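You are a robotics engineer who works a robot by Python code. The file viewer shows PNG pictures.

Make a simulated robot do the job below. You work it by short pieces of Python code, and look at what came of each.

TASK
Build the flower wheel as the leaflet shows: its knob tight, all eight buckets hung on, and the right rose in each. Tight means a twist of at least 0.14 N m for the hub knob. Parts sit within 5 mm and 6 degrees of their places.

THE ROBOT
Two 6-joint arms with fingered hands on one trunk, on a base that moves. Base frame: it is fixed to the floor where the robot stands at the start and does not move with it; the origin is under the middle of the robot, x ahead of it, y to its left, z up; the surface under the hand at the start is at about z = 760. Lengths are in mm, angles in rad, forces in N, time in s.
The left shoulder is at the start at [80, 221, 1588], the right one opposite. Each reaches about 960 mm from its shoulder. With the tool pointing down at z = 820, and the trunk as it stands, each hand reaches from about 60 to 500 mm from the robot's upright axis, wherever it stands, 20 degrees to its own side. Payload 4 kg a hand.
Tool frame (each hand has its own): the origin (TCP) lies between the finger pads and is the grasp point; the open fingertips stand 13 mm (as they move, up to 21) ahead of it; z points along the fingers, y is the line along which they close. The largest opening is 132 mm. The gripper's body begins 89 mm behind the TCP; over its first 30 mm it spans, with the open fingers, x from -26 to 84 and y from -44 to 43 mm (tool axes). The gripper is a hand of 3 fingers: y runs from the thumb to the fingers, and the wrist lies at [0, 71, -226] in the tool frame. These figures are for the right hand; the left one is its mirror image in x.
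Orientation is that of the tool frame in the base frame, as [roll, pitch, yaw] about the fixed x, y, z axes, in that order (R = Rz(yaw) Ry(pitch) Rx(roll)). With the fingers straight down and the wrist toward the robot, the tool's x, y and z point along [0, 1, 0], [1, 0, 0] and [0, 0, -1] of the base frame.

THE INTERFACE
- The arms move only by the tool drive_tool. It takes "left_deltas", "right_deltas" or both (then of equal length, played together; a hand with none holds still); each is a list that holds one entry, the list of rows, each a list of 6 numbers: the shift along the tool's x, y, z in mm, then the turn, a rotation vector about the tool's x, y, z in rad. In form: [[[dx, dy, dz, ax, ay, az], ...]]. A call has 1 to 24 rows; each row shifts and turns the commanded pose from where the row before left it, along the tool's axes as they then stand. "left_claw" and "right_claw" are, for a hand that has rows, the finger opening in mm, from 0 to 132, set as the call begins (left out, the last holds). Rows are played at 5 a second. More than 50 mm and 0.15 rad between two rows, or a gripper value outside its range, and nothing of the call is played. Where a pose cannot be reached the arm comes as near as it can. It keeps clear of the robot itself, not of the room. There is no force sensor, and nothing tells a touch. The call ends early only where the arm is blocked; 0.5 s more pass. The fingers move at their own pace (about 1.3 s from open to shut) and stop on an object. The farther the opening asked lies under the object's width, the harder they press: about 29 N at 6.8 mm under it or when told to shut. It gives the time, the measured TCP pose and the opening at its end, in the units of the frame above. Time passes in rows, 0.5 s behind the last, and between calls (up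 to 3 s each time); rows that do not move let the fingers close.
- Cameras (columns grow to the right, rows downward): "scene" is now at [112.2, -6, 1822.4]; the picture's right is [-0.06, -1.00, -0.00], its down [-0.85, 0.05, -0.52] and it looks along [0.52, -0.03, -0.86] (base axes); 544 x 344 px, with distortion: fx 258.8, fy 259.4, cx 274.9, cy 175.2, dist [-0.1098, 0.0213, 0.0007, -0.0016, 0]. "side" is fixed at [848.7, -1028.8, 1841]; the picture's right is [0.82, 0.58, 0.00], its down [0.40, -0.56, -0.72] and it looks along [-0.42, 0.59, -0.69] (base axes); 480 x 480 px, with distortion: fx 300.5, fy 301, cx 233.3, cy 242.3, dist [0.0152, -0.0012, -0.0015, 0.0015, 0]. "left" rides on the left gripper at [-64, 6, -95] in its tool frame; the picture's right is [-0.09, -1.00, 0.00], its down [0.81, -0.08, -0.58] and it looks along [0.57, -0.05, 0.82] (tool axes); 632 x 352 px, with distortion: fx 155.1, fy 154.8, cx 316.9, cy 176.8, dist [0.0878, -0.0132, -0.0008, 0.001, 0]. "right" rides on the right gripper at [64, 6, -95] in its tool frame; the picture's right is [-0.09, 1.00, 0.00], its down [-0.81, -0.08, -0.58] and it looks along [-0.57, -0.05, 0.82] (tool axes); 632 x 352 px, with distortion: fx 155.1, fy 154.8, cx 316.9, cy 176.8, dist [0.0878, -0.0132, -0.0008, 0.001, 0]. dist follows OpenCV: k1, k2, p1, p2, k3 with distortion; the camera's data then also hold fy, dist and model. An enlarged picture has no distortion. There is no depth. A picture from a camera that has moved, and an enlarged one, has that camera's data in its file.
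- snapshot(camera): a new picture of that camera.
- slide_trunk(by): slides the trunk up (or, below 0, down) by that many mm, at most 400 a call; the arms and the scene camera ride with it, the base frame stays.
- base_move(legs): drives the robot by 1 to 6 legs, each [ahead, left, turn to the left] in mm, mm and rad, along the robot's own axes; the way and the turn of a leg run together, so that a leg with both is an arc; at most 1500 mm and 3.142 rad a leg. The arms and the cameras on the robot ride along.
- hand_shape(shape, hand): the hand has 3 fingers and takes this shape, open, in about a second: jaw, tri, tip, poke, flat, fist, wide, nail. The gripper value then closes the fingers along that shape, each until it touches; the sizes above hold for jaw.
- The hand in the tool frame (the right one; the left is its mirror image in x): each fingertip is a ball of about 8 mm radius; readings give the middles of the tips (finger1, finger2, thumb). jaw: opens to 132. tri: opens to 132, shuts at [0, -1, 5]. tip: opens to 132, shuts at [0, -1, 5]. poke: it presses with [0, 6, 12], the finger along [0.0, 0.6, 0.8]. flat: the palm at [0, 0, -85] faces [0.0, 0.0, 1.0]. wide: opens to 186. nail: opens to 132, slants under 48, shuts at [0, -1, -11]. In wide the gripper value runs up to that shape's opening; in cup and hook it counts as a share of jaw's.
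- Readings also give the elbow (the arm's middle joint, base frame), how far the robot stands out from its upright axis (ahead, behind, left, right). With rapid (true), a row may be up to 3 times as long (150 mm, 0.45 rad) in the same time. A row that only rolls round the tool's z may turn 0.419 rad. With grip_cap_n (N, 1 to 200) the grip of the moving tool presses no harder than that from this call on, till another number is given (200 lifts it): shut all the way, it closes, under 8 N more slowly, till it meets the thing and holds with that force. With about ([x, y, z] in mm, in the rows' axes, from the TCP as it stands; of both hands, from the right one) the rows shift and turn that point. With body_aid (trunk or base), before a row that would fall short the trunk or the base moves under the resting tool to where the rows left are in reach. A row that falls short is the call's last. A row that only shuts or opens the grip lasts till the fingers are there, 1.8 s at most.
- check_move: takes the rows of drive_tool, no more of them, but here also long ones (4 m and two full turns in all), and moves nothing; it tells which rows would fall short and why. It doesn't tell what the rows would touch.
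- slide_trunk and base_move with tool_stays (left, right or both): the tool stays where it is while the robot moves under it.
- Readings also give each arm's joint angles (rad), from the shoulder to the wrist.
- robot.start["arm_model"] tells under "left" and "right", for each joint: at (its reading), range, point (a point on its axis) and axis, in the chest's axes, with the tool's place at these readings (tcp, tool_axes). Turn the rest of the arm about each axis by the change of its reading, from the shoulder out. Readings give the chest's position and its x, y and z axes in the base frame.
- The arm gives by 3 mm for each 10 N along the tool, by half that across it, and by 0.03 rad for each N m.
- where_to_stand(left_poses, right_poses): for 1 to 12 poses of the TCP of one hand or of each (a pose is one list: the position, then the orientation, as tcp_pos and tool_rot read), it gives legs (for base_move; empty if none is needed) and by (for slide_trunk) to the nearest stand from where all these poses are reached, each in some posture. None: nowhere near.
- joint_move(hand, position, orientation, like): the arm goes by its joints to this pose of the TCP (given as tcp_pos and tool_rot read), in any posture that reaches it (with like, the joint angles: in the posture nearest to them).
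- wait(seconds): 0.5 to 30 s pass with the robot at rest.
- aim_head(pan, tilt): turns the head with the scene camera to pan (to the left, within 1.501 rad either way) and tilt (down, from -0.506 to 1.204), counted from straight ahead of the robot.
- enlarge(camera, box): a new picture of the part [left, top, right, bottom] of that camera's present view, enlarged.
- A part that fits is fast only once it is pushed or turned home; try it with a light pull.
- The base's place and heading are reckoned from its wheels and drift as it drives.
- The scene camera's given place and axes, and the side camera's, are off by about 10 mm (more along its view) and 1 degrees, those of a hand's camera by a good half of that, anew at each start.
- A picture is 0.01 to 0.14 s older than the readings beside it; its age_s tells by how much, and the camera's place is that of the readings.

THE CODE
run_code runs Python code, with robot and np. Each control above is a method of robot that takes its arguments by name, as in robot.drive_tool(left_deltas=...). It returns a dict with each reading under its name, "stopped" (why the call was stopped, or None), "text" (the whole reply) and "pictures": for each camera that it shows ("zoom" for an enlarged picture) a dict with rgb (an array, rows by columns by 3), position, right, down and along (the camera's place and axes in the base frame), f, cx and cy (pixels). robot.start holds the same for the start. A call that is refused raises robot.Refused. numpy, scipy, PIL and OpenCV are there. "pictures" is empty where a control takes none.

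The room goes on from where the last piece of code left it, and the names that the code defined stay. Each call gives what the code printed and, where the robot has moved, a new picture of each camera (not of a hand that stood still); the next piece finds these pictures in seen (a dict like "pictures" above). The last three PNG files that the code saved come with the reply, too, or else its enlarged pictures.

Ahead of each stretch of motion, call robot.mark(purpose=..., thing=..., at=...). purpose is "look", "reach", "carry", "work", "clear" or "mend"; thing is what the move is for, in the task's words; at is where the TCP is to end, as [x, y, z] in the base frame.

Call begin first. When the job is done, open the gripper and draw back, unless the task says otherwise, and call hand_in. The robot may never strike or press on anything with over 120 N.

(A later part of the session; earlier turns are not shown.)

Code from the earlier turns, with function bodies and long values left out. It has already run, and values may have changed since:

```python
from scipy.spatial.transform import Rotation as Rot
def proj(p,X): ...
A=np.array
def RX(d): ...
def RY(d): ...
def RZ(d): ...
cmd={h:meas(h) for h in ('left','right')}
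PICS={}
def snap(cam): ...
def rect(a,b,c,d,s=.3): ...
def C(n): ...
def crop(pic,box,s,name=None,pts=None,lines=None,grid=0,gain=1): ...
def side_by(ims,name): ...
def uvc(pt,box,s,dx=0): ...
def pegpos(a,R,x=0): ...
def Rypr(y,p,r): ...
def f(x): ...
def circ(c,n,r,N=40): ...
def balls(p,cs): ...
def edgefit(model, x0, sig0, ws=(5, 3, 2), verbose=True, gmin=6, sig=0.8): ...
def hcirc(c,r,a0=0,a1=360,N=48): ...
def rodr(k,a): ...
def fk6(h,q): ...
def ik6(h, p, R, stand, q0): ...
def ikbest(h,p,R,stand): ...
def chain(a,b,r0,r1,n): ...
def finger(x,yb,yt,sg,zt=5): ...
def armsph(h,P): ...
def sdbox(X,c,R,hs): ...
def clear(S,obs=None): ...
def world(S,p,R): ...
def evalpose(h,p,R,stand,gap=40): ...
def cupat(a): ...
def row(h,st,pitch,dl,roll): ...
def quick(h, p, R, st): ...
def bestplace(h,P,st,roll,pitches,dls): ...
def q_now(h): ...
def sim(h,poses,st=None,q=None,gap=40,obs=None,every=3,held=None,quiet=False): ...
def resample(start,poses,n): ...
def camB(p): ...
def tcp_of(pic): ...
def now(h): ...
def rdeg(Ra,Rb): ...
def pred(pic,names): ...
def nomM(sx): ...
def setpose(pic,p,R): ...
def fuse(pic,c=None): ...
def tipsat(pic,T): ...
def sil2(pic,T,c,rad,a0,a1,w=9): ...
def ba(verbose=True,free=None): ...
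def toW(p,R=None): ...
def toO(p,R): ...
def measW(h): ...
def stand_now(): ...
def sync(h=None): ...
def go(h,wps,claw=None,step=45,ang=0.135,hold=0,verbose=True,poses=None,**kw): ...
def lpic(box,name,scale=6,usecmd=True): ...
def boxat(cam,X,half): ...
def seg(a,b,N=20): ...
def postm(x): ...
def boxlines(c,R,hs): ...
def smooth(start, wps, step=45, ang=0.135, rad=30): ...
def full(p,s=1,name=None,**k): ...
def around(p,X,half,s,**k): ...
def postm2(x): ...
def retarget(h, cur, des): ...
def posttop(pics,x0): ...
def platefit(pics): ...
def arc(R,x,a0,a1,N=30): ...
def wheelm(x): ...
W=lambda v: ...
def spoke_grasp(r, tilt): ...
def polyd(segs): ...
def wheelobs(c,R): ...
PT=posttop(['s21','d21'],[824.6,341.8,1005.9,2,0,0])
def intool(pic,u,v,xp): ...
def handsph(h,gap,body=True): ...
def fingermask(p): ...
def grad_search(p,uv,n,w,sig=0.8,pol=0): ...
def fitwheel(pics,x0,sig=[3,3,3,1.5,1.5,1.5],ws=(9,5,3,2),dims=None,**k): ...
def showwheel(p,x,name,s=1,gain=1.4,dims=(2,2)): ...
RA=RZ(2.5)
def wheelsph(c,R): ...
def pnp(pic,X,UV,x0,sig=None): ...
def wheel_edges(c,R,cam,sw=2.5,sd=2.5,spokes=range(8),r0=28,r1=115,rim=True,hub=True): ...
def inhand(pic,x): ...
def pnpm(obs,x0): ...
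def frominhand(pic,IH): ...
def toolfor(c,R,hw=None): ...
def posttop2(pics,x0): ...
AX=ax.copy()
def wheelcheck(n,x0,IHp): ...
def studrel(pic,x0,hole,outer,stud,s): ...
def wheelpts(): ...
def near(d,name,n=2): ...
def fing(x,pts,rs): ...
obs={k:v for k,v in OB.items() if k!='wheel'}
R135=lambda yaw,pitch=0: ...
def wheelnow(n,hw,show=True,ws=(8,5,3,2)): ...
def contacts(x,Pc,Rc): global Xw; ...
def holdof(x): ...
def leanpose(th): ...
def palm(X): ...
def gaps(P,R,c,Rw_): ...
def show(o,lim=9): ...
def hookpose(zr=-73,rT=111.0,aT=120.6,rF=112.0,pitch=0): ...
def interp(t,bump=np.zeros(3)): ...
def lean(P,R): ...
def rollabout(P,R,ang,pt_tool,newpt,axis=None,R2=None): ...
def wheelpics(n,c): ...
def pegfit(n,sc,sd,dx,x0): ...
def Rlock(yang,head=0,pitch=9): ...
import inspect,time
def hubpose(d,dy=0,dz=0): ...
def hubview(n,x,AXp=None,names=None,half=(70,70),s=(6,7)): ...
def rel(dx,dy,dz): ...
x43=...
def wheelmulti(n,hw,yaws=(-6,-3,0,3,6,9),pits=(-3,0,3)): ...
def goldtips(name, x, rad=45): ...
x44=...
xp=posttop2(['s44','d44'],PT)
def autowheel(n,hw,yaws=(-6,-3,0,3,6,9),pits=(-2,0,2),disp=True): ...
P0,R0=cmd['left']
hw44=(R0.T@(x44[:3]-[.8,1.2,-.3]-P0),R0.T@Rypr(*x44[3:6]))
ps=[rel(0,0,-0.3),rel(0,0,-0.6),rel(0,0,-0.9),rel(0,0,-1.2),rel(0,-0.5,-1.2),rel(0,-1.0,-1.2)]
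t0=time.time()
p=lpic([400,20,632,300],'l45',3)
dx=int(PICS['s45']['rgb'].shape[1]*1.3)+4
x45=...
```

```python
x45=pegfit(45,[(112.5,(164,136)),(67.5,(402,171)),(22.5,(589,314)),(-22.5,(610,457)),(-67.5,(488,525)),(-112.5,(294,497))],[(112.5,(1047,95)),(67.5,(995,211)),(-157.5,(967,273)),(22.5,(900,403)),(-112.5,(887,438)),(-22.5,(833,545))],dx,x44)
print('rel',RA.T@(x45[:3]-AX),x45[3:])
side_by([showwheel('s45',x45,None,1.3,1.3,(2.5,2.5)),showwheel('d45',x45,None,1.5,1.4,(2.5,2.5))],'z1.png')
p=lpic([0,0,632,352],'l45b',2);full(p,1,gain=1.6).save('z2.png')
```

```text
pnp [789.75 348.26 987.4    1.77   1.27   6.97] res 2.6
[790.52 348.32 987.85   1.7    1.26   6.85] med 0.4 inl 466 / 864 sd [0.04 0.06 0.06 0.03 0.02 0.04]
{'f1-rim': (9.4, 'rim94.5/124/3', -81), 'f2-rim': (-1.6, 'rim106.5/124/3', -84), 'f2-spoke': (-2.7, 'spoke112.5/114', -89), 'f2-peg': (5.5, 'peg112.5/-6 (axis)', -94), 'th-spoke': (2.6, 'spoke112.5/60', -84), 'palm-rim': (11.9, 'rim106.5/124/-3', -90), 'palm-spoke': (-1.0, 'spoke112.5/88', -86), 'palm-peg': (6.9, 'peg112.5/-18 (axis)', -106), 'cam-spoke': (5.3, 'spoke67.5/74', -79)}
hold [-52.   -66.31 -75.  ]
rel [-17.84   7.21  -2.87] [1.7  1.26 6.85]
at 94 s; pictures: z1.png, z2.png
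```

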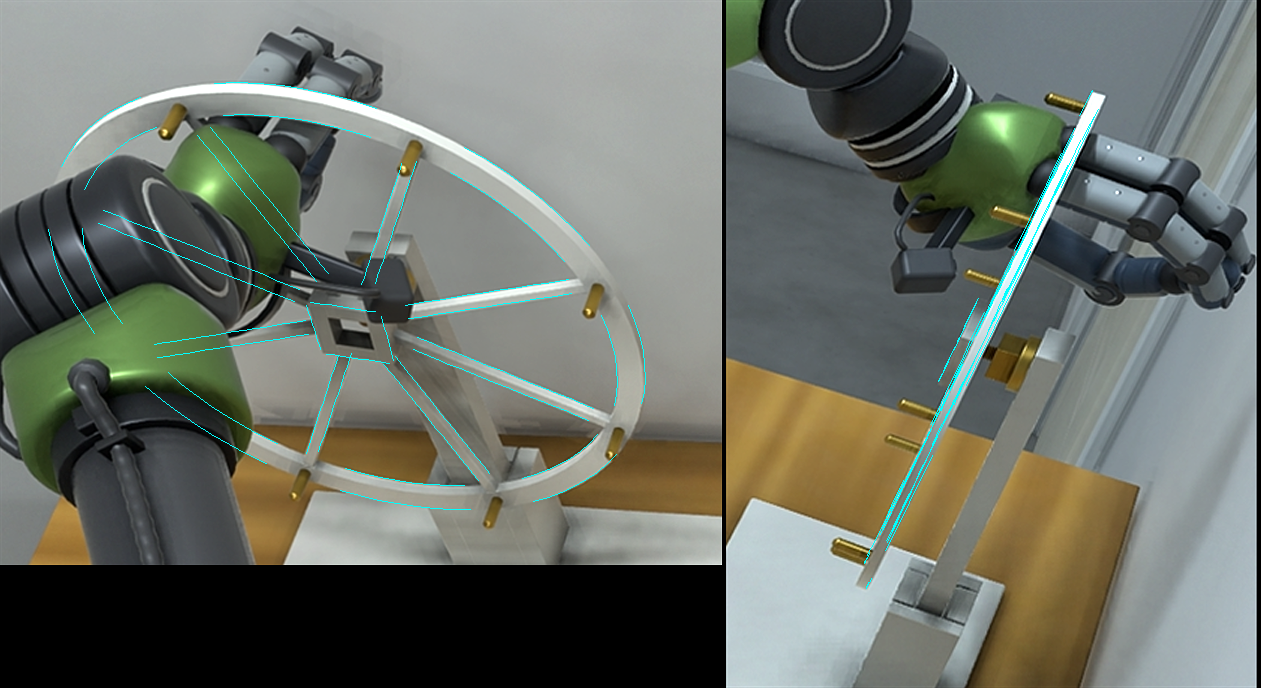

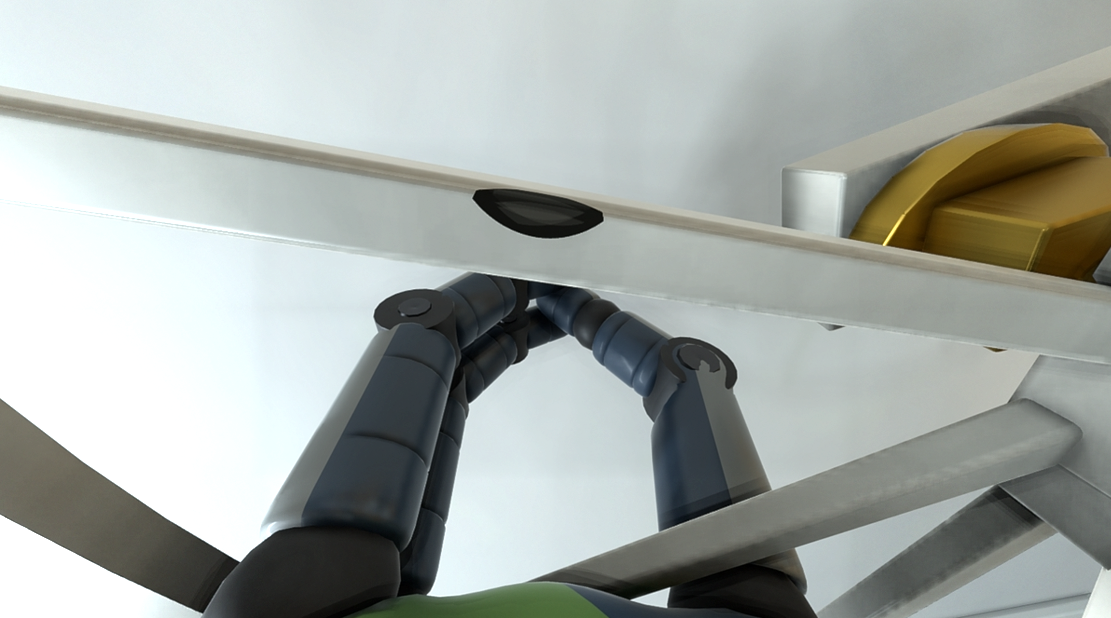

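```python
cur=(x45[:3],Rypr(*x45[3:6]))
hw45=(cmd['left'][1].T@(x45[:3]-[.8,1.2,-.3]-cmd['left'][0]),cmd['left'][1].T@Rypr(*x45[3:6]))
Pb,Rb=retarget('left',cur,(AX+RA@A([-15.5,0.2,-0.5]),RA@RX(-0.8)))
ps=smooth(cmd['left'],[(Pb,Rb)],step=5,ang=0.025,rad=3)
q=sim('left',ps+[(Pb+RA@[18,0,0],Rb)],gap=0,obs=obs,quiet=True)
robot.mark(purpose='mend',thing='wheel',at=[float(x) for x in Pb])
r=go('left',None,poses=ps,hold=2)
x46,hw46=autowheel(46,hw45,yaws=(0,-3,3),pits=(0,))
```

```text
n 7 worst 0.0 ext 641 dq 0.08 {'leaflet': (59, 0), 'leafstand': (153, 0), 'table': (241, 5), 'wall': (13, 6), 'post': (18, 5), 'buckets': (302, 0)}
left cmd [ 873.86  366.4  1064.16] err [ 1.53  0.82 -1.26] rot err [ 0.07 -0.28 -0.06] gap 0.1 t 96.0 chest z 1462.4
score [np.int64(484), np.int64(300), np.int64(293)] rel [-16.25   6.98  -2.04] ypr [ 1.07 -0.4   2.47] post [ 0.15  1.37 -0.38] rel-post [-16.46   5.62  -1.65]
hold [-46.16 -69.92 -76.3 ]
at 96 s; pictures: scene, left, side, z1.png, z2.png
```

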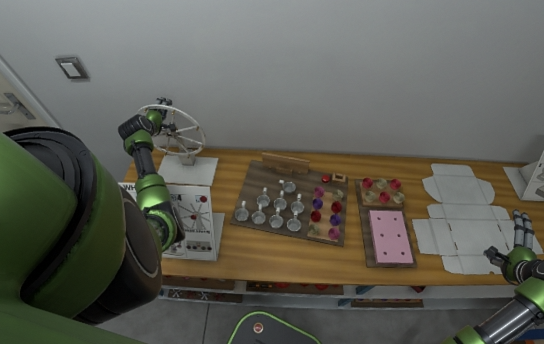

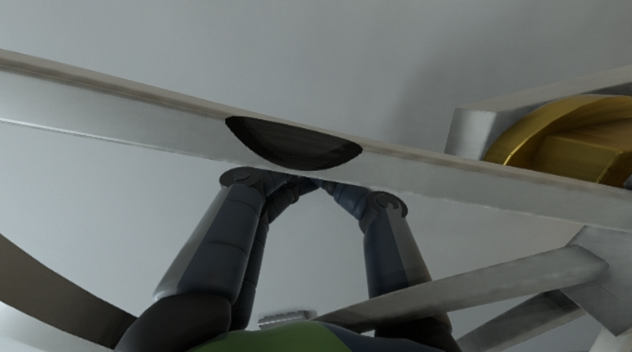

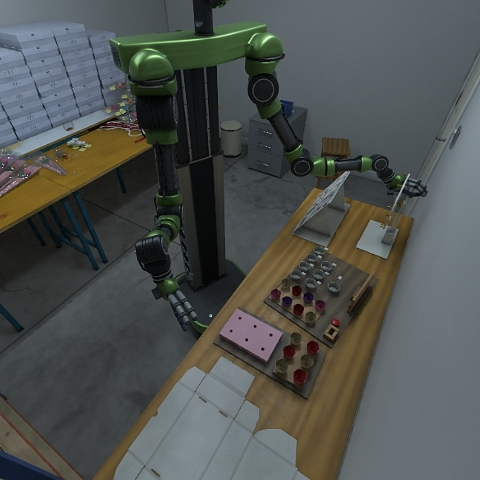

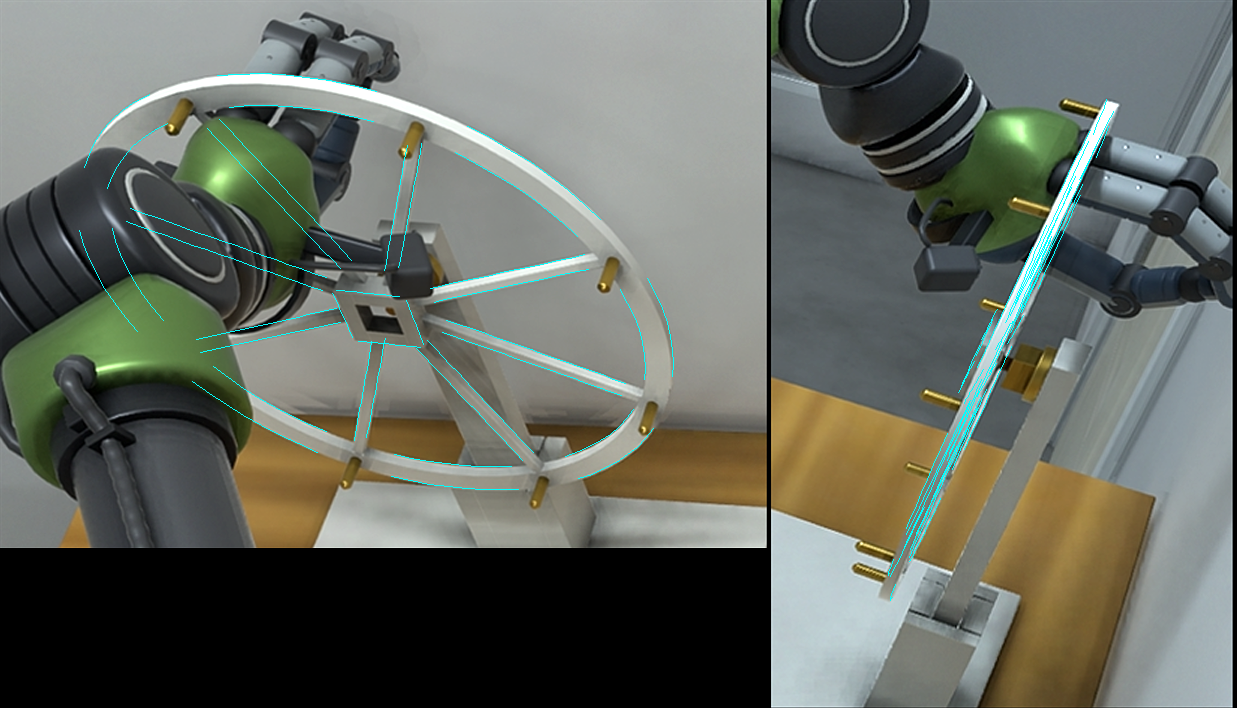

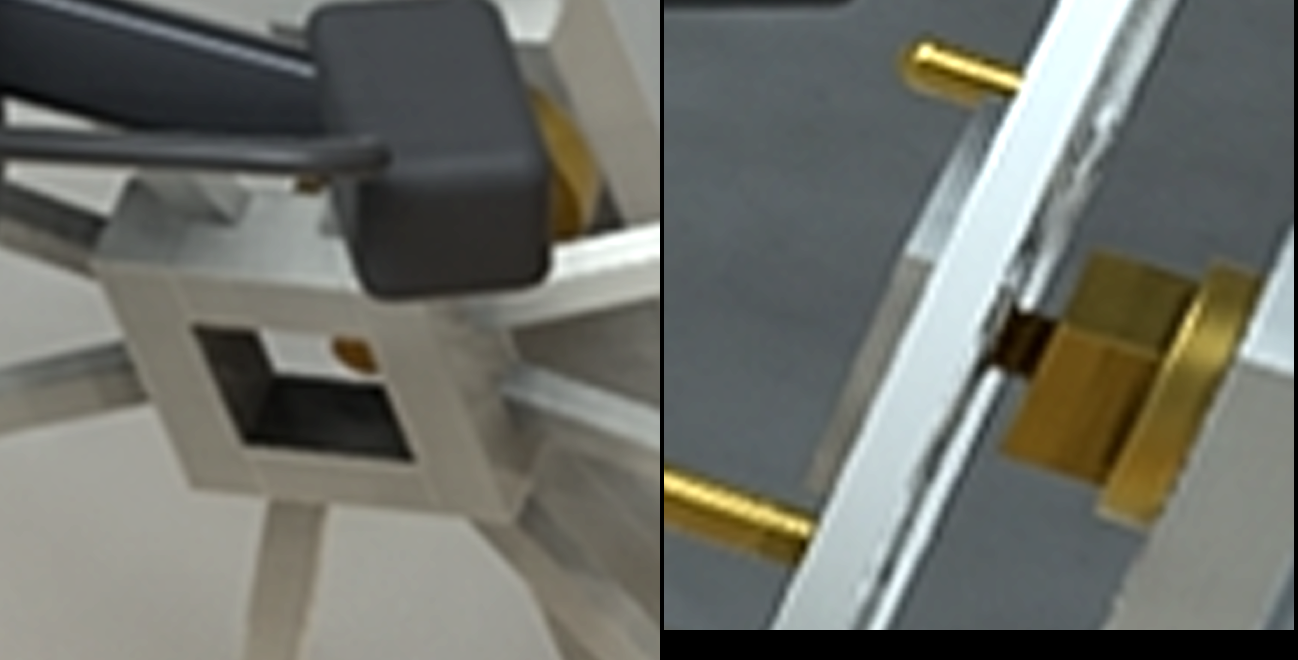

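```python
P0,R0=cmd['left']
show(gaps(P0+[1,1.3,-1],R0,x46[:3],Rypr(*x46[3:6])),14)
c,Rw=x46[:3],Rypr(*x46[3:6]);piv=c+Rw@pegpos(107,112)
for a in (1,2,3,4,6):
    D=Rot.from_rotvec(Rw[:,0]*np.radians(a)).as_matrix();g=gaps(P0+[1,1.3,-1],R0,piv+D@(c-piv),D@Rw);print(a,g['th-spoke'],g['palm-spoke'],g['cam-spoke'])
p=lpic([150,200,632,352],'l46',3);full(p,1,gain=1.6).save('z2.png')
```

```text
{'f1-rim': (8.4, 'rim94.5/124/3', -83), 'f2-rim': (-1.4, 'rim106.5/124/3', -84), 'f2-spoke': (-2.4, 'spoke112.5/112', -89), 'f2-peg': (6.1, 'peg112.5/-6 (axis)', -95), 'th-spoke': (-0.9, 'spoke112.5/58', -84), 'palm-rim': (11.2, 'rim105.0/124/-3', -90), 'palm-spoke': (-1.7, 'spoke112.5/86', -87), 'palm-peg': (7.5, 'peg112.5/-18 (axis)', -106), 'cam-spoke': (3.4, 'spoke67.5/78', -82)}
1 (-1.8, 'spoke112.5/58', array([ -9., -25., -85.])) (-1.6, 'spoke112.5/86', array([  4.,   0., -87.])) (3.4, 'spoke67.5/80', array([-60.,   8., -82.]))
2 (-2.8, 'spoke112.5/58', array([ -8., -25., -85.])) (-1.6, 'spoke112.5/86', array([  4.,   0., -87.])) (3.5, 'spoke67.5/80', array([-59.,   7., -82.]))
3 (-3.7, 'spoke112.5/58', array([ -7., -26., -85.])) (-1.5, 'spoke112.5/86', array([  5.,   0., -87.])) (3.5, 'spoke67.5/82', array([-59.,   8., -82.]))
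4 (-4.6, 'spoke112.5/58', array([ -6., -26., -85.])) (-1.5, 'spoke112.5/84', array([  4.,  -2., -87.])) (3.5, 'spoke67.5/84', array([-59.,   8., -82.]))
6 (-6.5, 'spoke112.5/56', array([ -5., -28., -85.])) (-1.4, 'spoke112.5/84', array([  5.,  -2., -87.])) (3.5, 'spoke67.5/86', array([-59.,   8., -82.]))
at 96 s; pictures: z2.png
```

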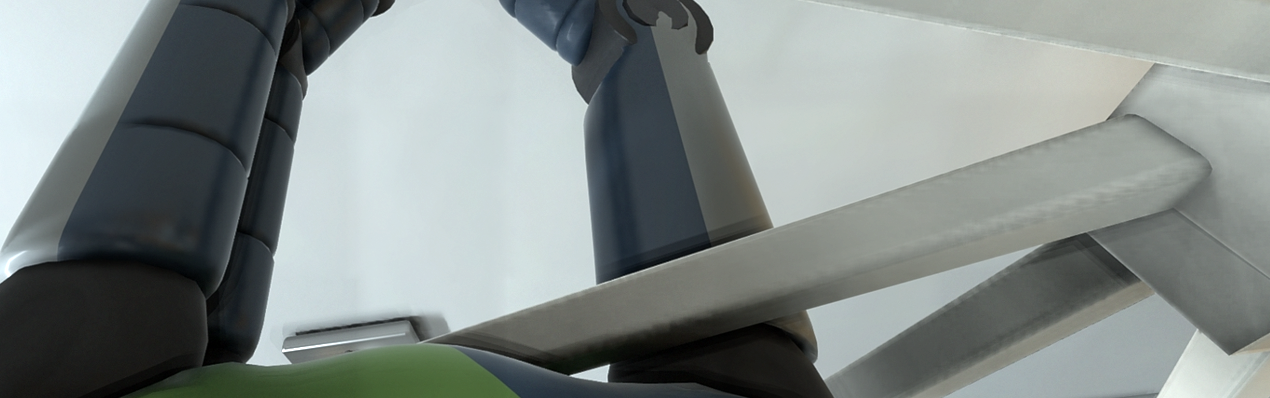

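```python
cur=(x46[:3],Rypr(*x46[3:6]))
Pb,Rb=retarget('left',cur,(AX+RA@A([-14.5,1.37+0.6,-0.38-0.3]),RA@RX(-0.3)))
ps=smooth(cmd['left'],[(Pb,Rb)],step=2.5,ang=0.015,rad=1)
q=sim('left',ps+[(Pb+RA@[17,0,0],Rb)],gap=0,obs=obs,quiet=True)
robot.mark(purpose='mend',thing='wheel',at=[float(x) for x in Pb])
r=go('left',None,poses=ps,hold=1)
x47,hw47=autowheel(47,hw46,yaws=(0,-2),pits=(0,))
```

```text
n 5 worst 0.0 ext 639 dq 0.07 {'leaflet': (59, 0), 'leafstand': (153, 0), 'table': (241, 4), 'wall': (13, 4), 'post': (16, 3), 'buckets': (305, 0)}
left cmd [ 875.71  367.12 1064.05] err [ 2.67 -0.02 -0.95] rot err [ 0.11 -0.43 -0.26] gap 0.1 t 97.6 chest z 1462.4
score [np.int64(517), np.int64(514)] rel [-13.99   2.75  -0.9 ] ypr [ 1.61 -0.34  0.39] post [ 0.2   0.58 -0.6 ] rel-post [-14.22   2.17  -0.3 ]
hold [-45.44 -70.37 -75.86]
at 98 s; pictures: scene, left, side, z1.png, z2.png
```

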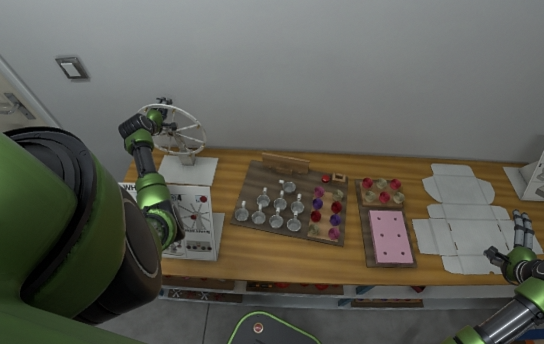

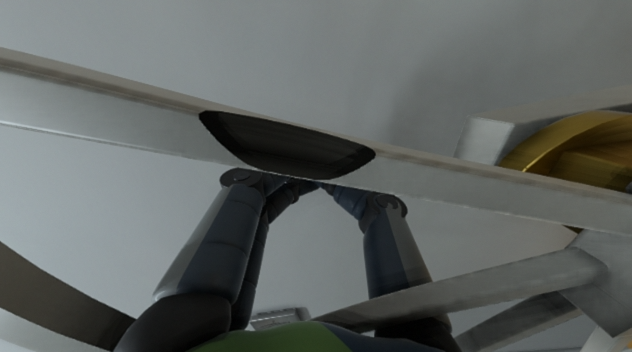

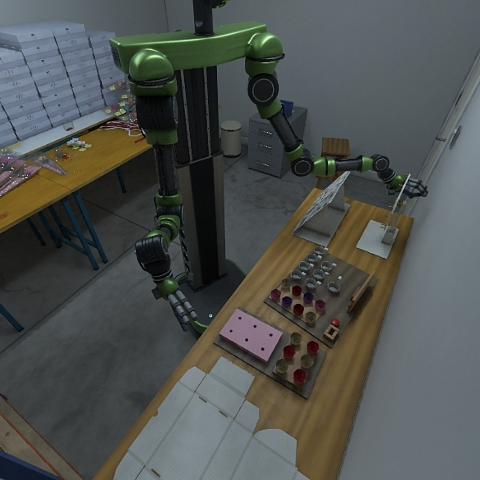

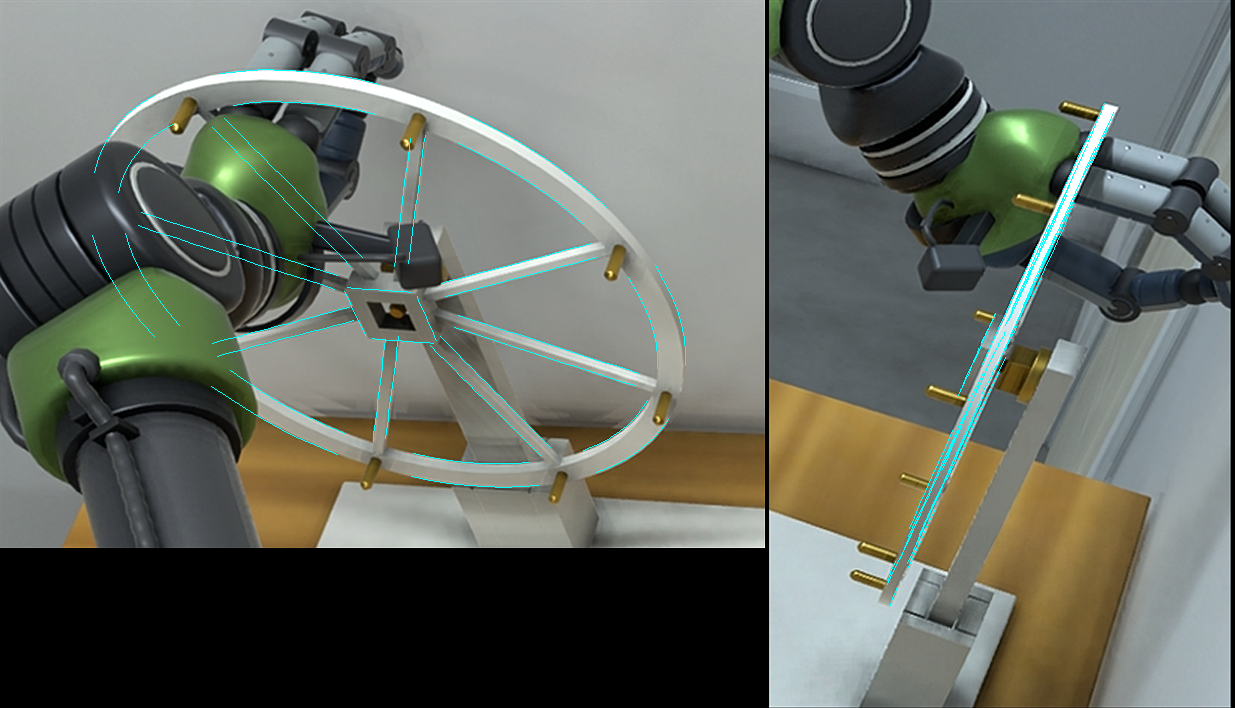

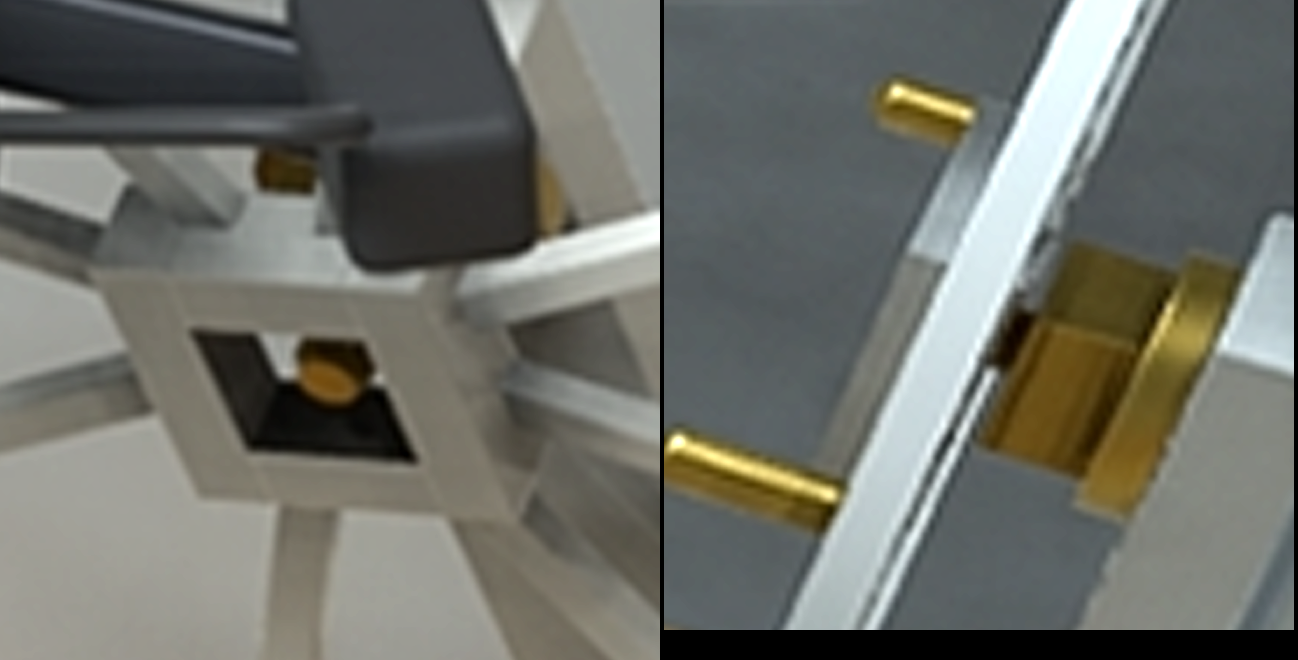

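```python
c,Rw=x47[:3],Rypr(*x47[3:6]);off=A([0.2,0.58,-0.6])
def ring(c,R,r,n=25): return A([c+R@[0,r*np.cos(a),r*np.sin(a)] for a in np.linspace(0,2*np.pi,n)])
L,L2=hubview(47,x47,AX+off)
stud=[ring(AX+off+RA@[-21,0,0],RA,4)]
side_by([around('s47',c,35,10,lines=L+stud,gain=1.7),around('d47',c+[8,0,0],32,10,lines=L+L2[:6]+stud,gain=1.7)],'z1.png')
side_by([around('s47',c,35,10,gain=1.7),around('d47',c+[8,0,0],32,10,gain=1.7)],'z2.png')
```

```text
(np.float64(270.0), np.float64(197.0), np.float64(340.0), np.float64(267.0))
(np.float64(129.0), np.float64(212.0), np.float64(193.0), np.float64(276.0))
(np.float64(270.0), np.float64(197.0), np.float64(340.0), np.float64(267.0))
(np.float64(129.0), np.float64(212.0), np.float64(193.0), np.float64(276.0))
at 98 s; pictures: z1.png, z2.png
```

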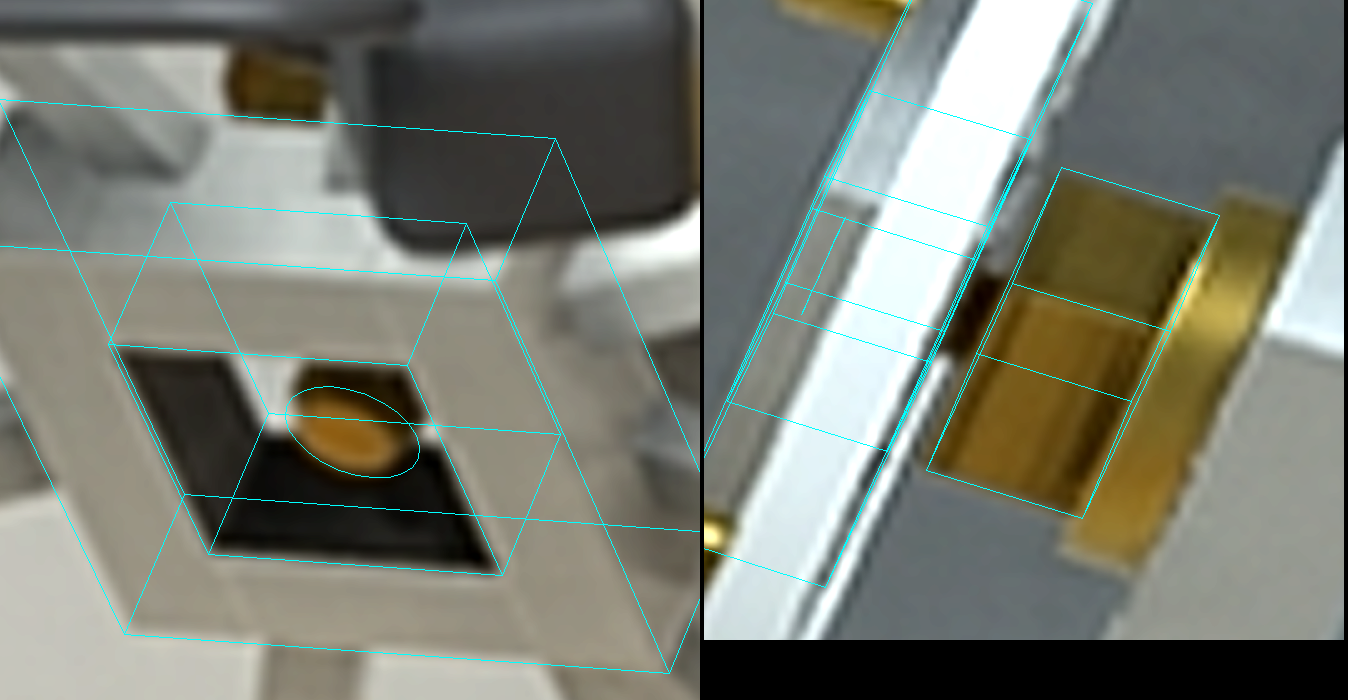

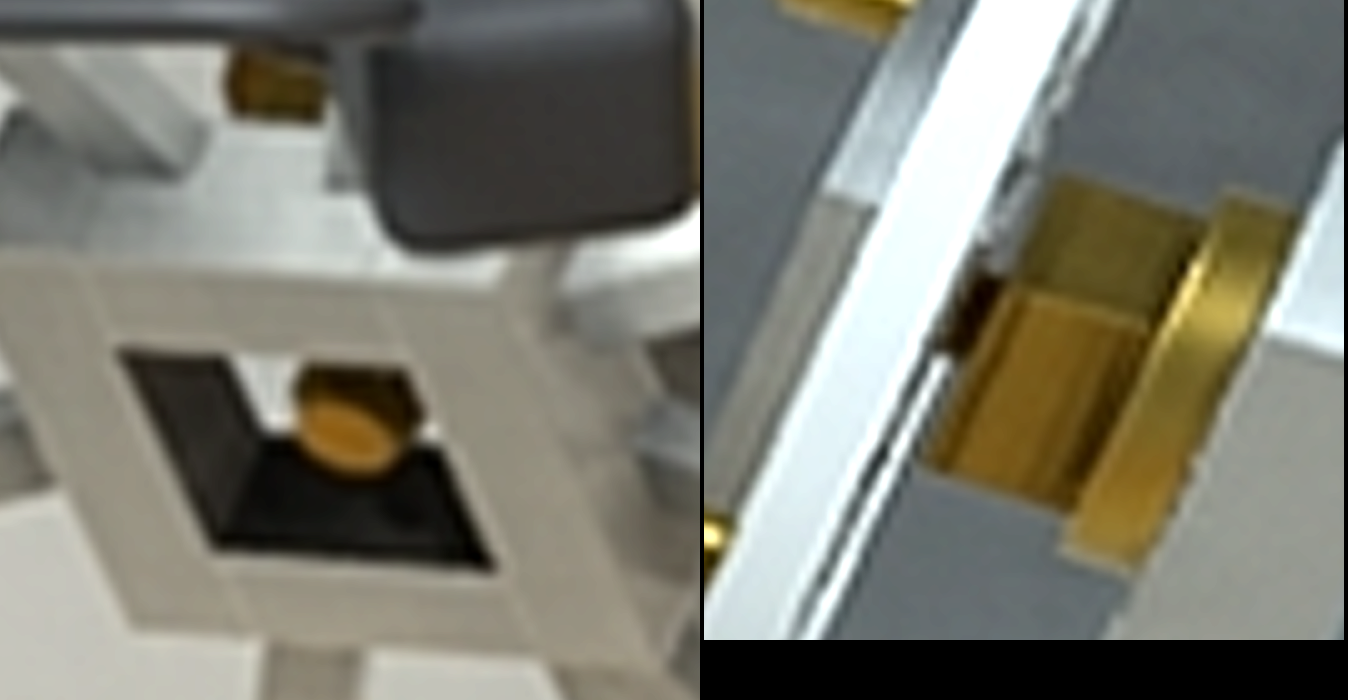

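```python
P0,R0=cmd['left']
ps=[rel(1.0,-1.0,0.1),rel(2.0,-1.5,0.2),rel(3.2,-1.5,0.2),rel(4.4,-1.5,0.2),rel(5.4,-1.5,0.2),rel(6.4,-1.5,0.2)]
robot.mark(purpose='work',thing='wheel',at=[float(x) for x in ps[-1][0]])
r=go('left',None,poses=ps,hold=0)
x48,hw48=autowheel(48,hw47,yaws=(0,-3),pits=(0,1.5))
```

```text
left cmd [ 882.17  365.9  1064.25] err [ 2.01 -0.03 -0.25] rot err [ 0.11 -0.43 -0.26] gap 0.1 t 99.2 chest z 1462.4
score [np.int64(362), np.int64(348), np.int64(315), np.int64(310)] rel [-13.19   0.18   2.09] ypr [-2.8   2.12  0.04] post [ 0.46  1.   -1.15] rel-post [-13.69  -0.8    3.24]
hold [-46.3  -67.67 -81.55]
at 99 s; pictures: scene, left, side, z1.png, z2.png
```

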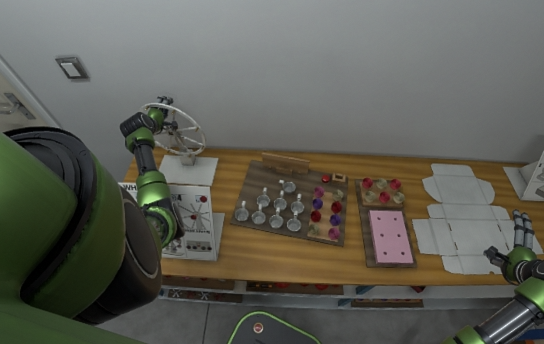

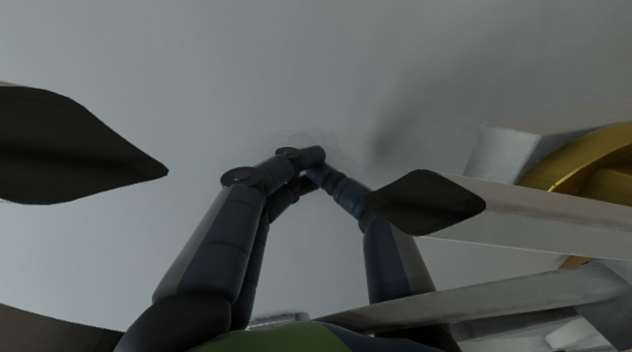

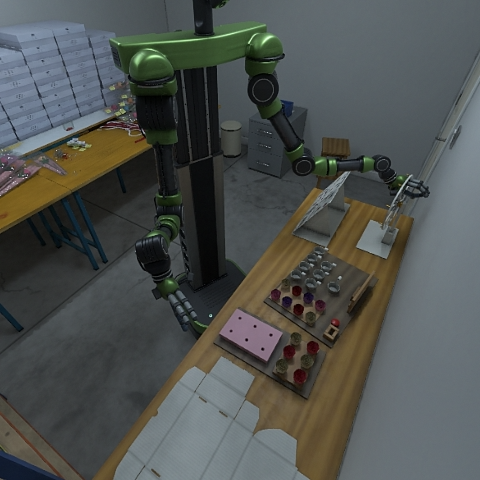

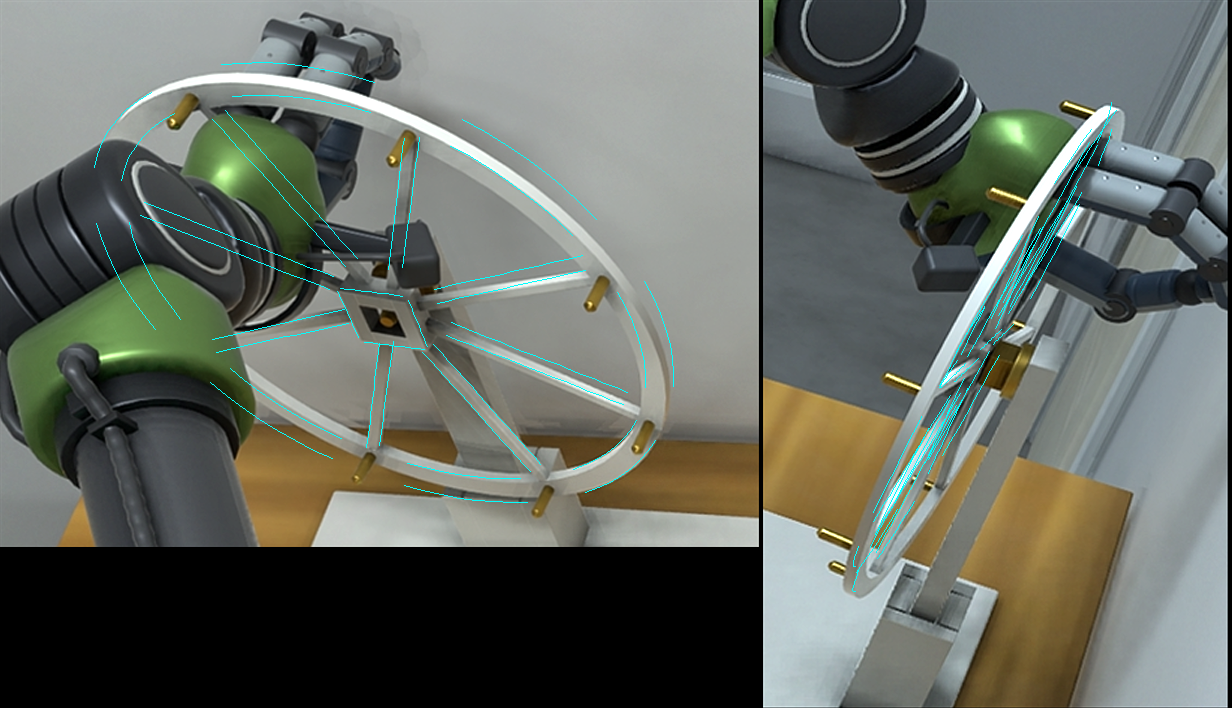

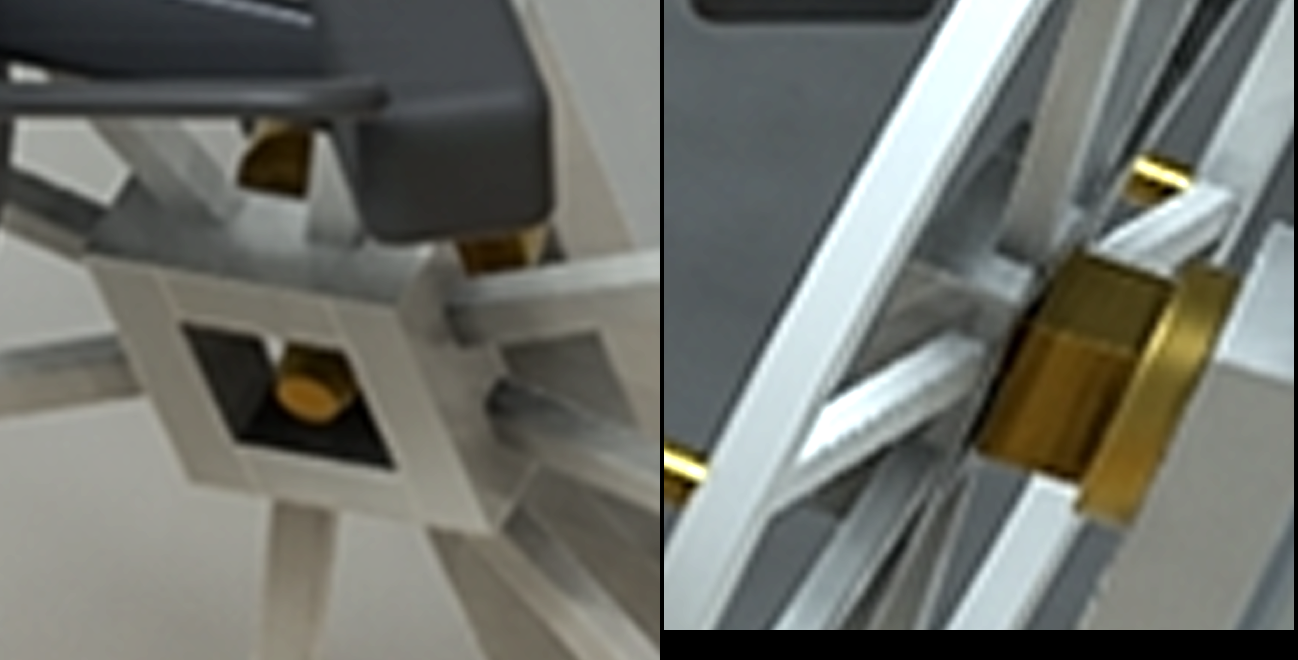

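```python
dx=int(PICS['s48']['rgb'].shape[1]*1.3)+4;print(dx)
x48=pegfit(48,[(112.5,(172,126)),(67.5,(391,164)),(22.5,(588,308)),(-22.5,(636,451)),(-67.5,(537,513)),(-112.5,(356,480))],[(112.5,(1061,104)),(67.5,(989,191)),(22.5,(884,377)),(-22.5,(819,532)),(-67.5,(830,566))],dx,x43)
xp=posttop2(['s48','d48'],PT);off=(xp-PT)[:3]
print('rel',RA.T@(x48[:3]-AX),x48[3:],'off',off,'relpost',RA.T@(x48[:3]-AX-off))
c=x48[:3];L,L2=hubview(48,x48,AX+off);stud=[ring(AX+off+RA@[-21,0,0],RA,4)]
side_by([around('s48',c,35,10,lines=L+stud,gain=1.7),around('d48',c+[8,0,0],32,10,lines=L+L2[:6]+stud,gain=1.7)],'z1.png')
side_by([around('s48',c,35,10,gain=1.7),around('d48',c+[8,0,0],32,10,gain=1.7)],'z2.png')
p=lpic([400,60,632,352],'l48',3);full(p,1.,gain=1.7).save('z3.png')
```

```text
763
pnp [796.36 343.4  989.2   -5.65  -0.64   0.98] res 1.4
[796.7  342.97 990.36  -5.5   -0.62   0.92] med 0.51 inl 473 / 864 sd [0.05 0.06 0.07 0.03 0.02 0.04]
{'f1-rim': (8.9, 'rim96.0/124/3', -87), 'f2-rim': (-1.1, 'rim106.5/124/3', -85), 'f2-spoke': (-3.6, 'spoke112.5/112', -89), 'f2-peg': (5.8, 'peg112.5/-4 (axis)', -91), 'th-spoke': (-0.9, 'spoke112.5/58', -86), 'palm-rim': (10.6, 'rim102.0/124/-3', -92), 'palm-spoke': (-2.3, 'spoke112.5/84', -87), 'palm-peg': (9.2, 'peg112.5/-18 (axis)', -105), 'cam-spoke': (-5.6, 'spoke67.5/80', -91)}
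hold [-45.4  -70.33 -80.2 ]
[ 825.15  343.66 1004.72    2.03    0.31   -1.35] med 0.21 inl 106 / 144 sd [0.1  0.22 0.19 0.26 0.09 0.16]
rel [-11.9    1.6   -0.36] [-5.5  -0.62  0.92] off [ 0.46  1.   -1.15] relpost [-12.41   0.62   0.79]
(np.float64(265.0), np.float64(202.0), np.float64(335.0), np.float64(272.0))
(np.float64(124.0), np.float64(210.0), np.float64(188.0), np.float64(274.0))
(np.float64(265.0), np.float64(202.0), np.float64(335.0), np.float64(272.0))
(np.float64(124.0), np.float64(210.0), np.float64(188.0), np.float64(274.0))
at 99 s; pictures: z1.png, z2.png, z3.png
```

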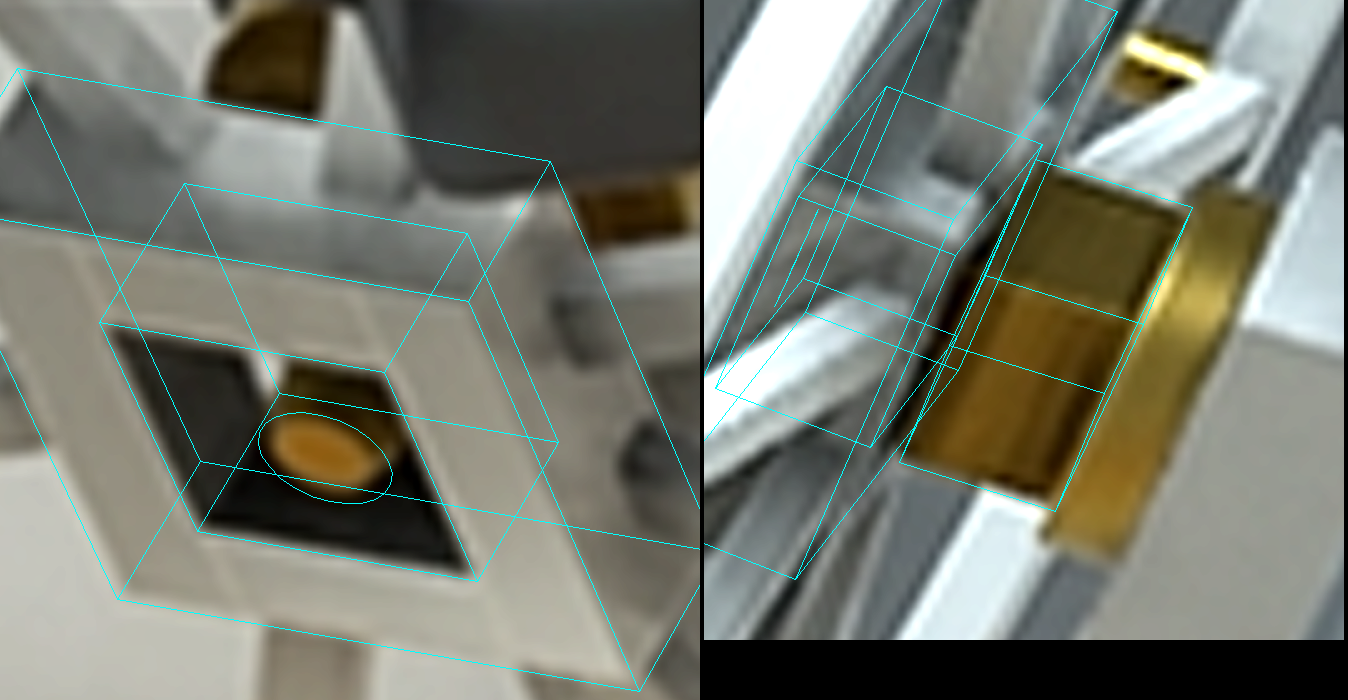

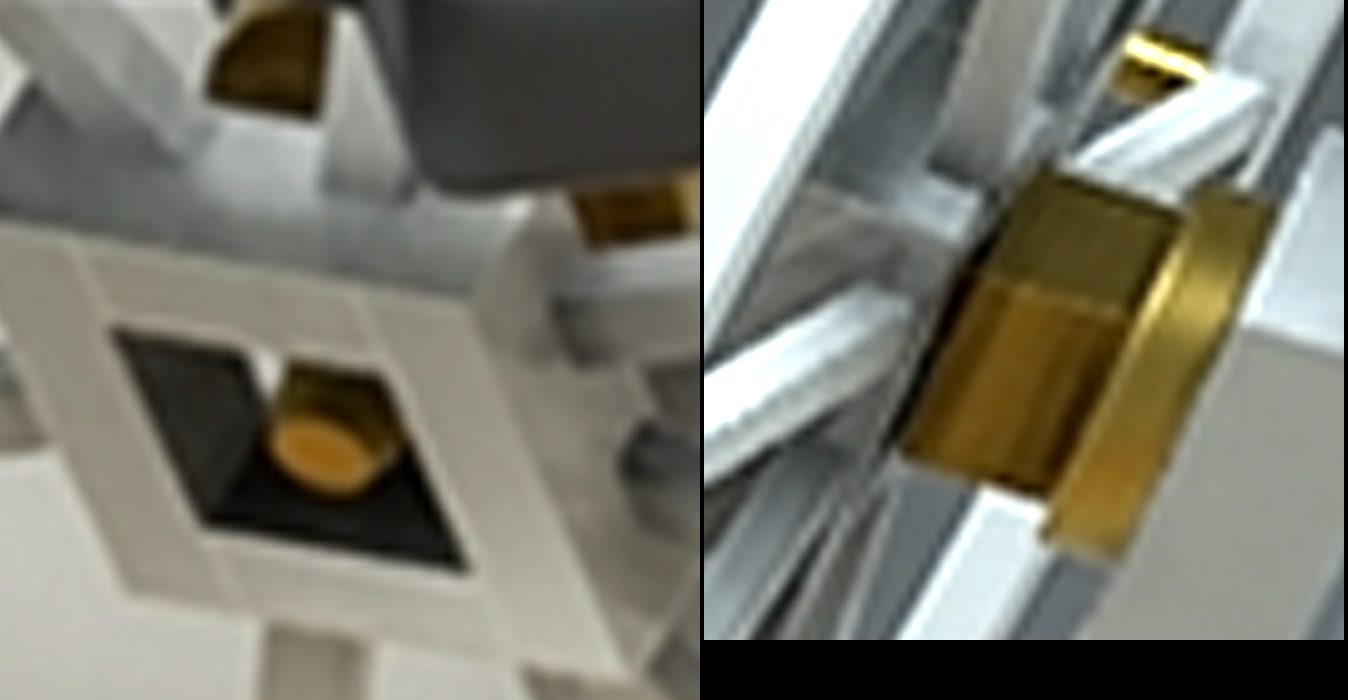

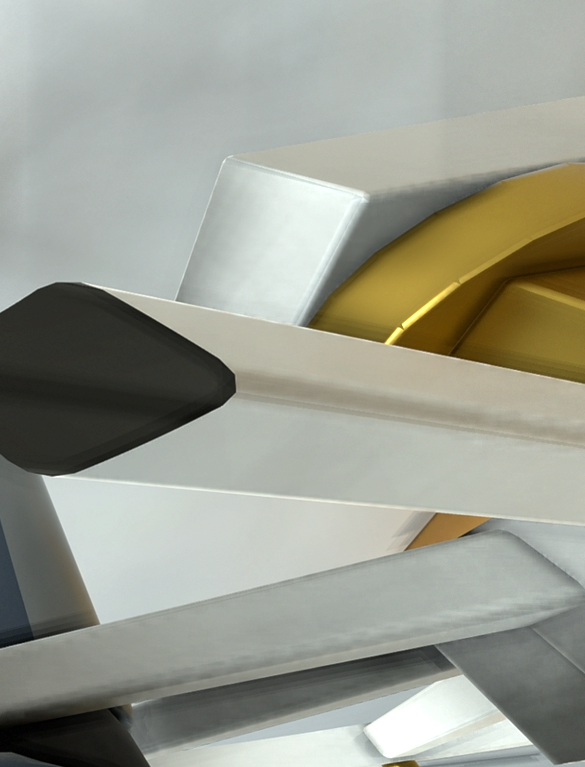

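```python
P0,R0=cmd['left']
hw48=(R0.T@(x48[:3]-[.8,1.2,-.3]-P0),R0.T@Rypr(*x48[3:6]))
ps=[rel(0,0.6,-0.1),rel(0,1.2,-0.2),rel(0.8,1.2,-0.2),rel(1.5,1.2,-0.2)]
robot.mark(purpose='work',thing='wheel',at=[float(x) for x in ps[-1][0]])
r=go('left',None,poses=ps,hold=0)
x49,hw49=autowheel(49,hw48,yaws=(0,-2,2),pits=(0,))
p=lpic([400,60,632,352],'l49',3);side_by([full(PICS['l48'],1.,gain=1.7),full(p,1.,gain=1.7)],'z3.png')
```

```text
left cmd [ 883.62  367.17 1064.05] err [ 1.77  0.1  -1.15] rot err [ 0.11 -0.43 -0.26] gap 0.1 t 100.3 chest z 1462.4
score [np.int64(456), np.int64(384), np.int64(313)] rel [-13.58   2.22   1.88] ypr [-8.63 -0.84  1.16] post [ 0.58  0.58 -0.68] rel-post [-14.19   1.67   2.56]
hold [-45.65 -67.98 -83.49]
at 100 s; pictures: scene, side, z1.png, z2.png, z3.png
```

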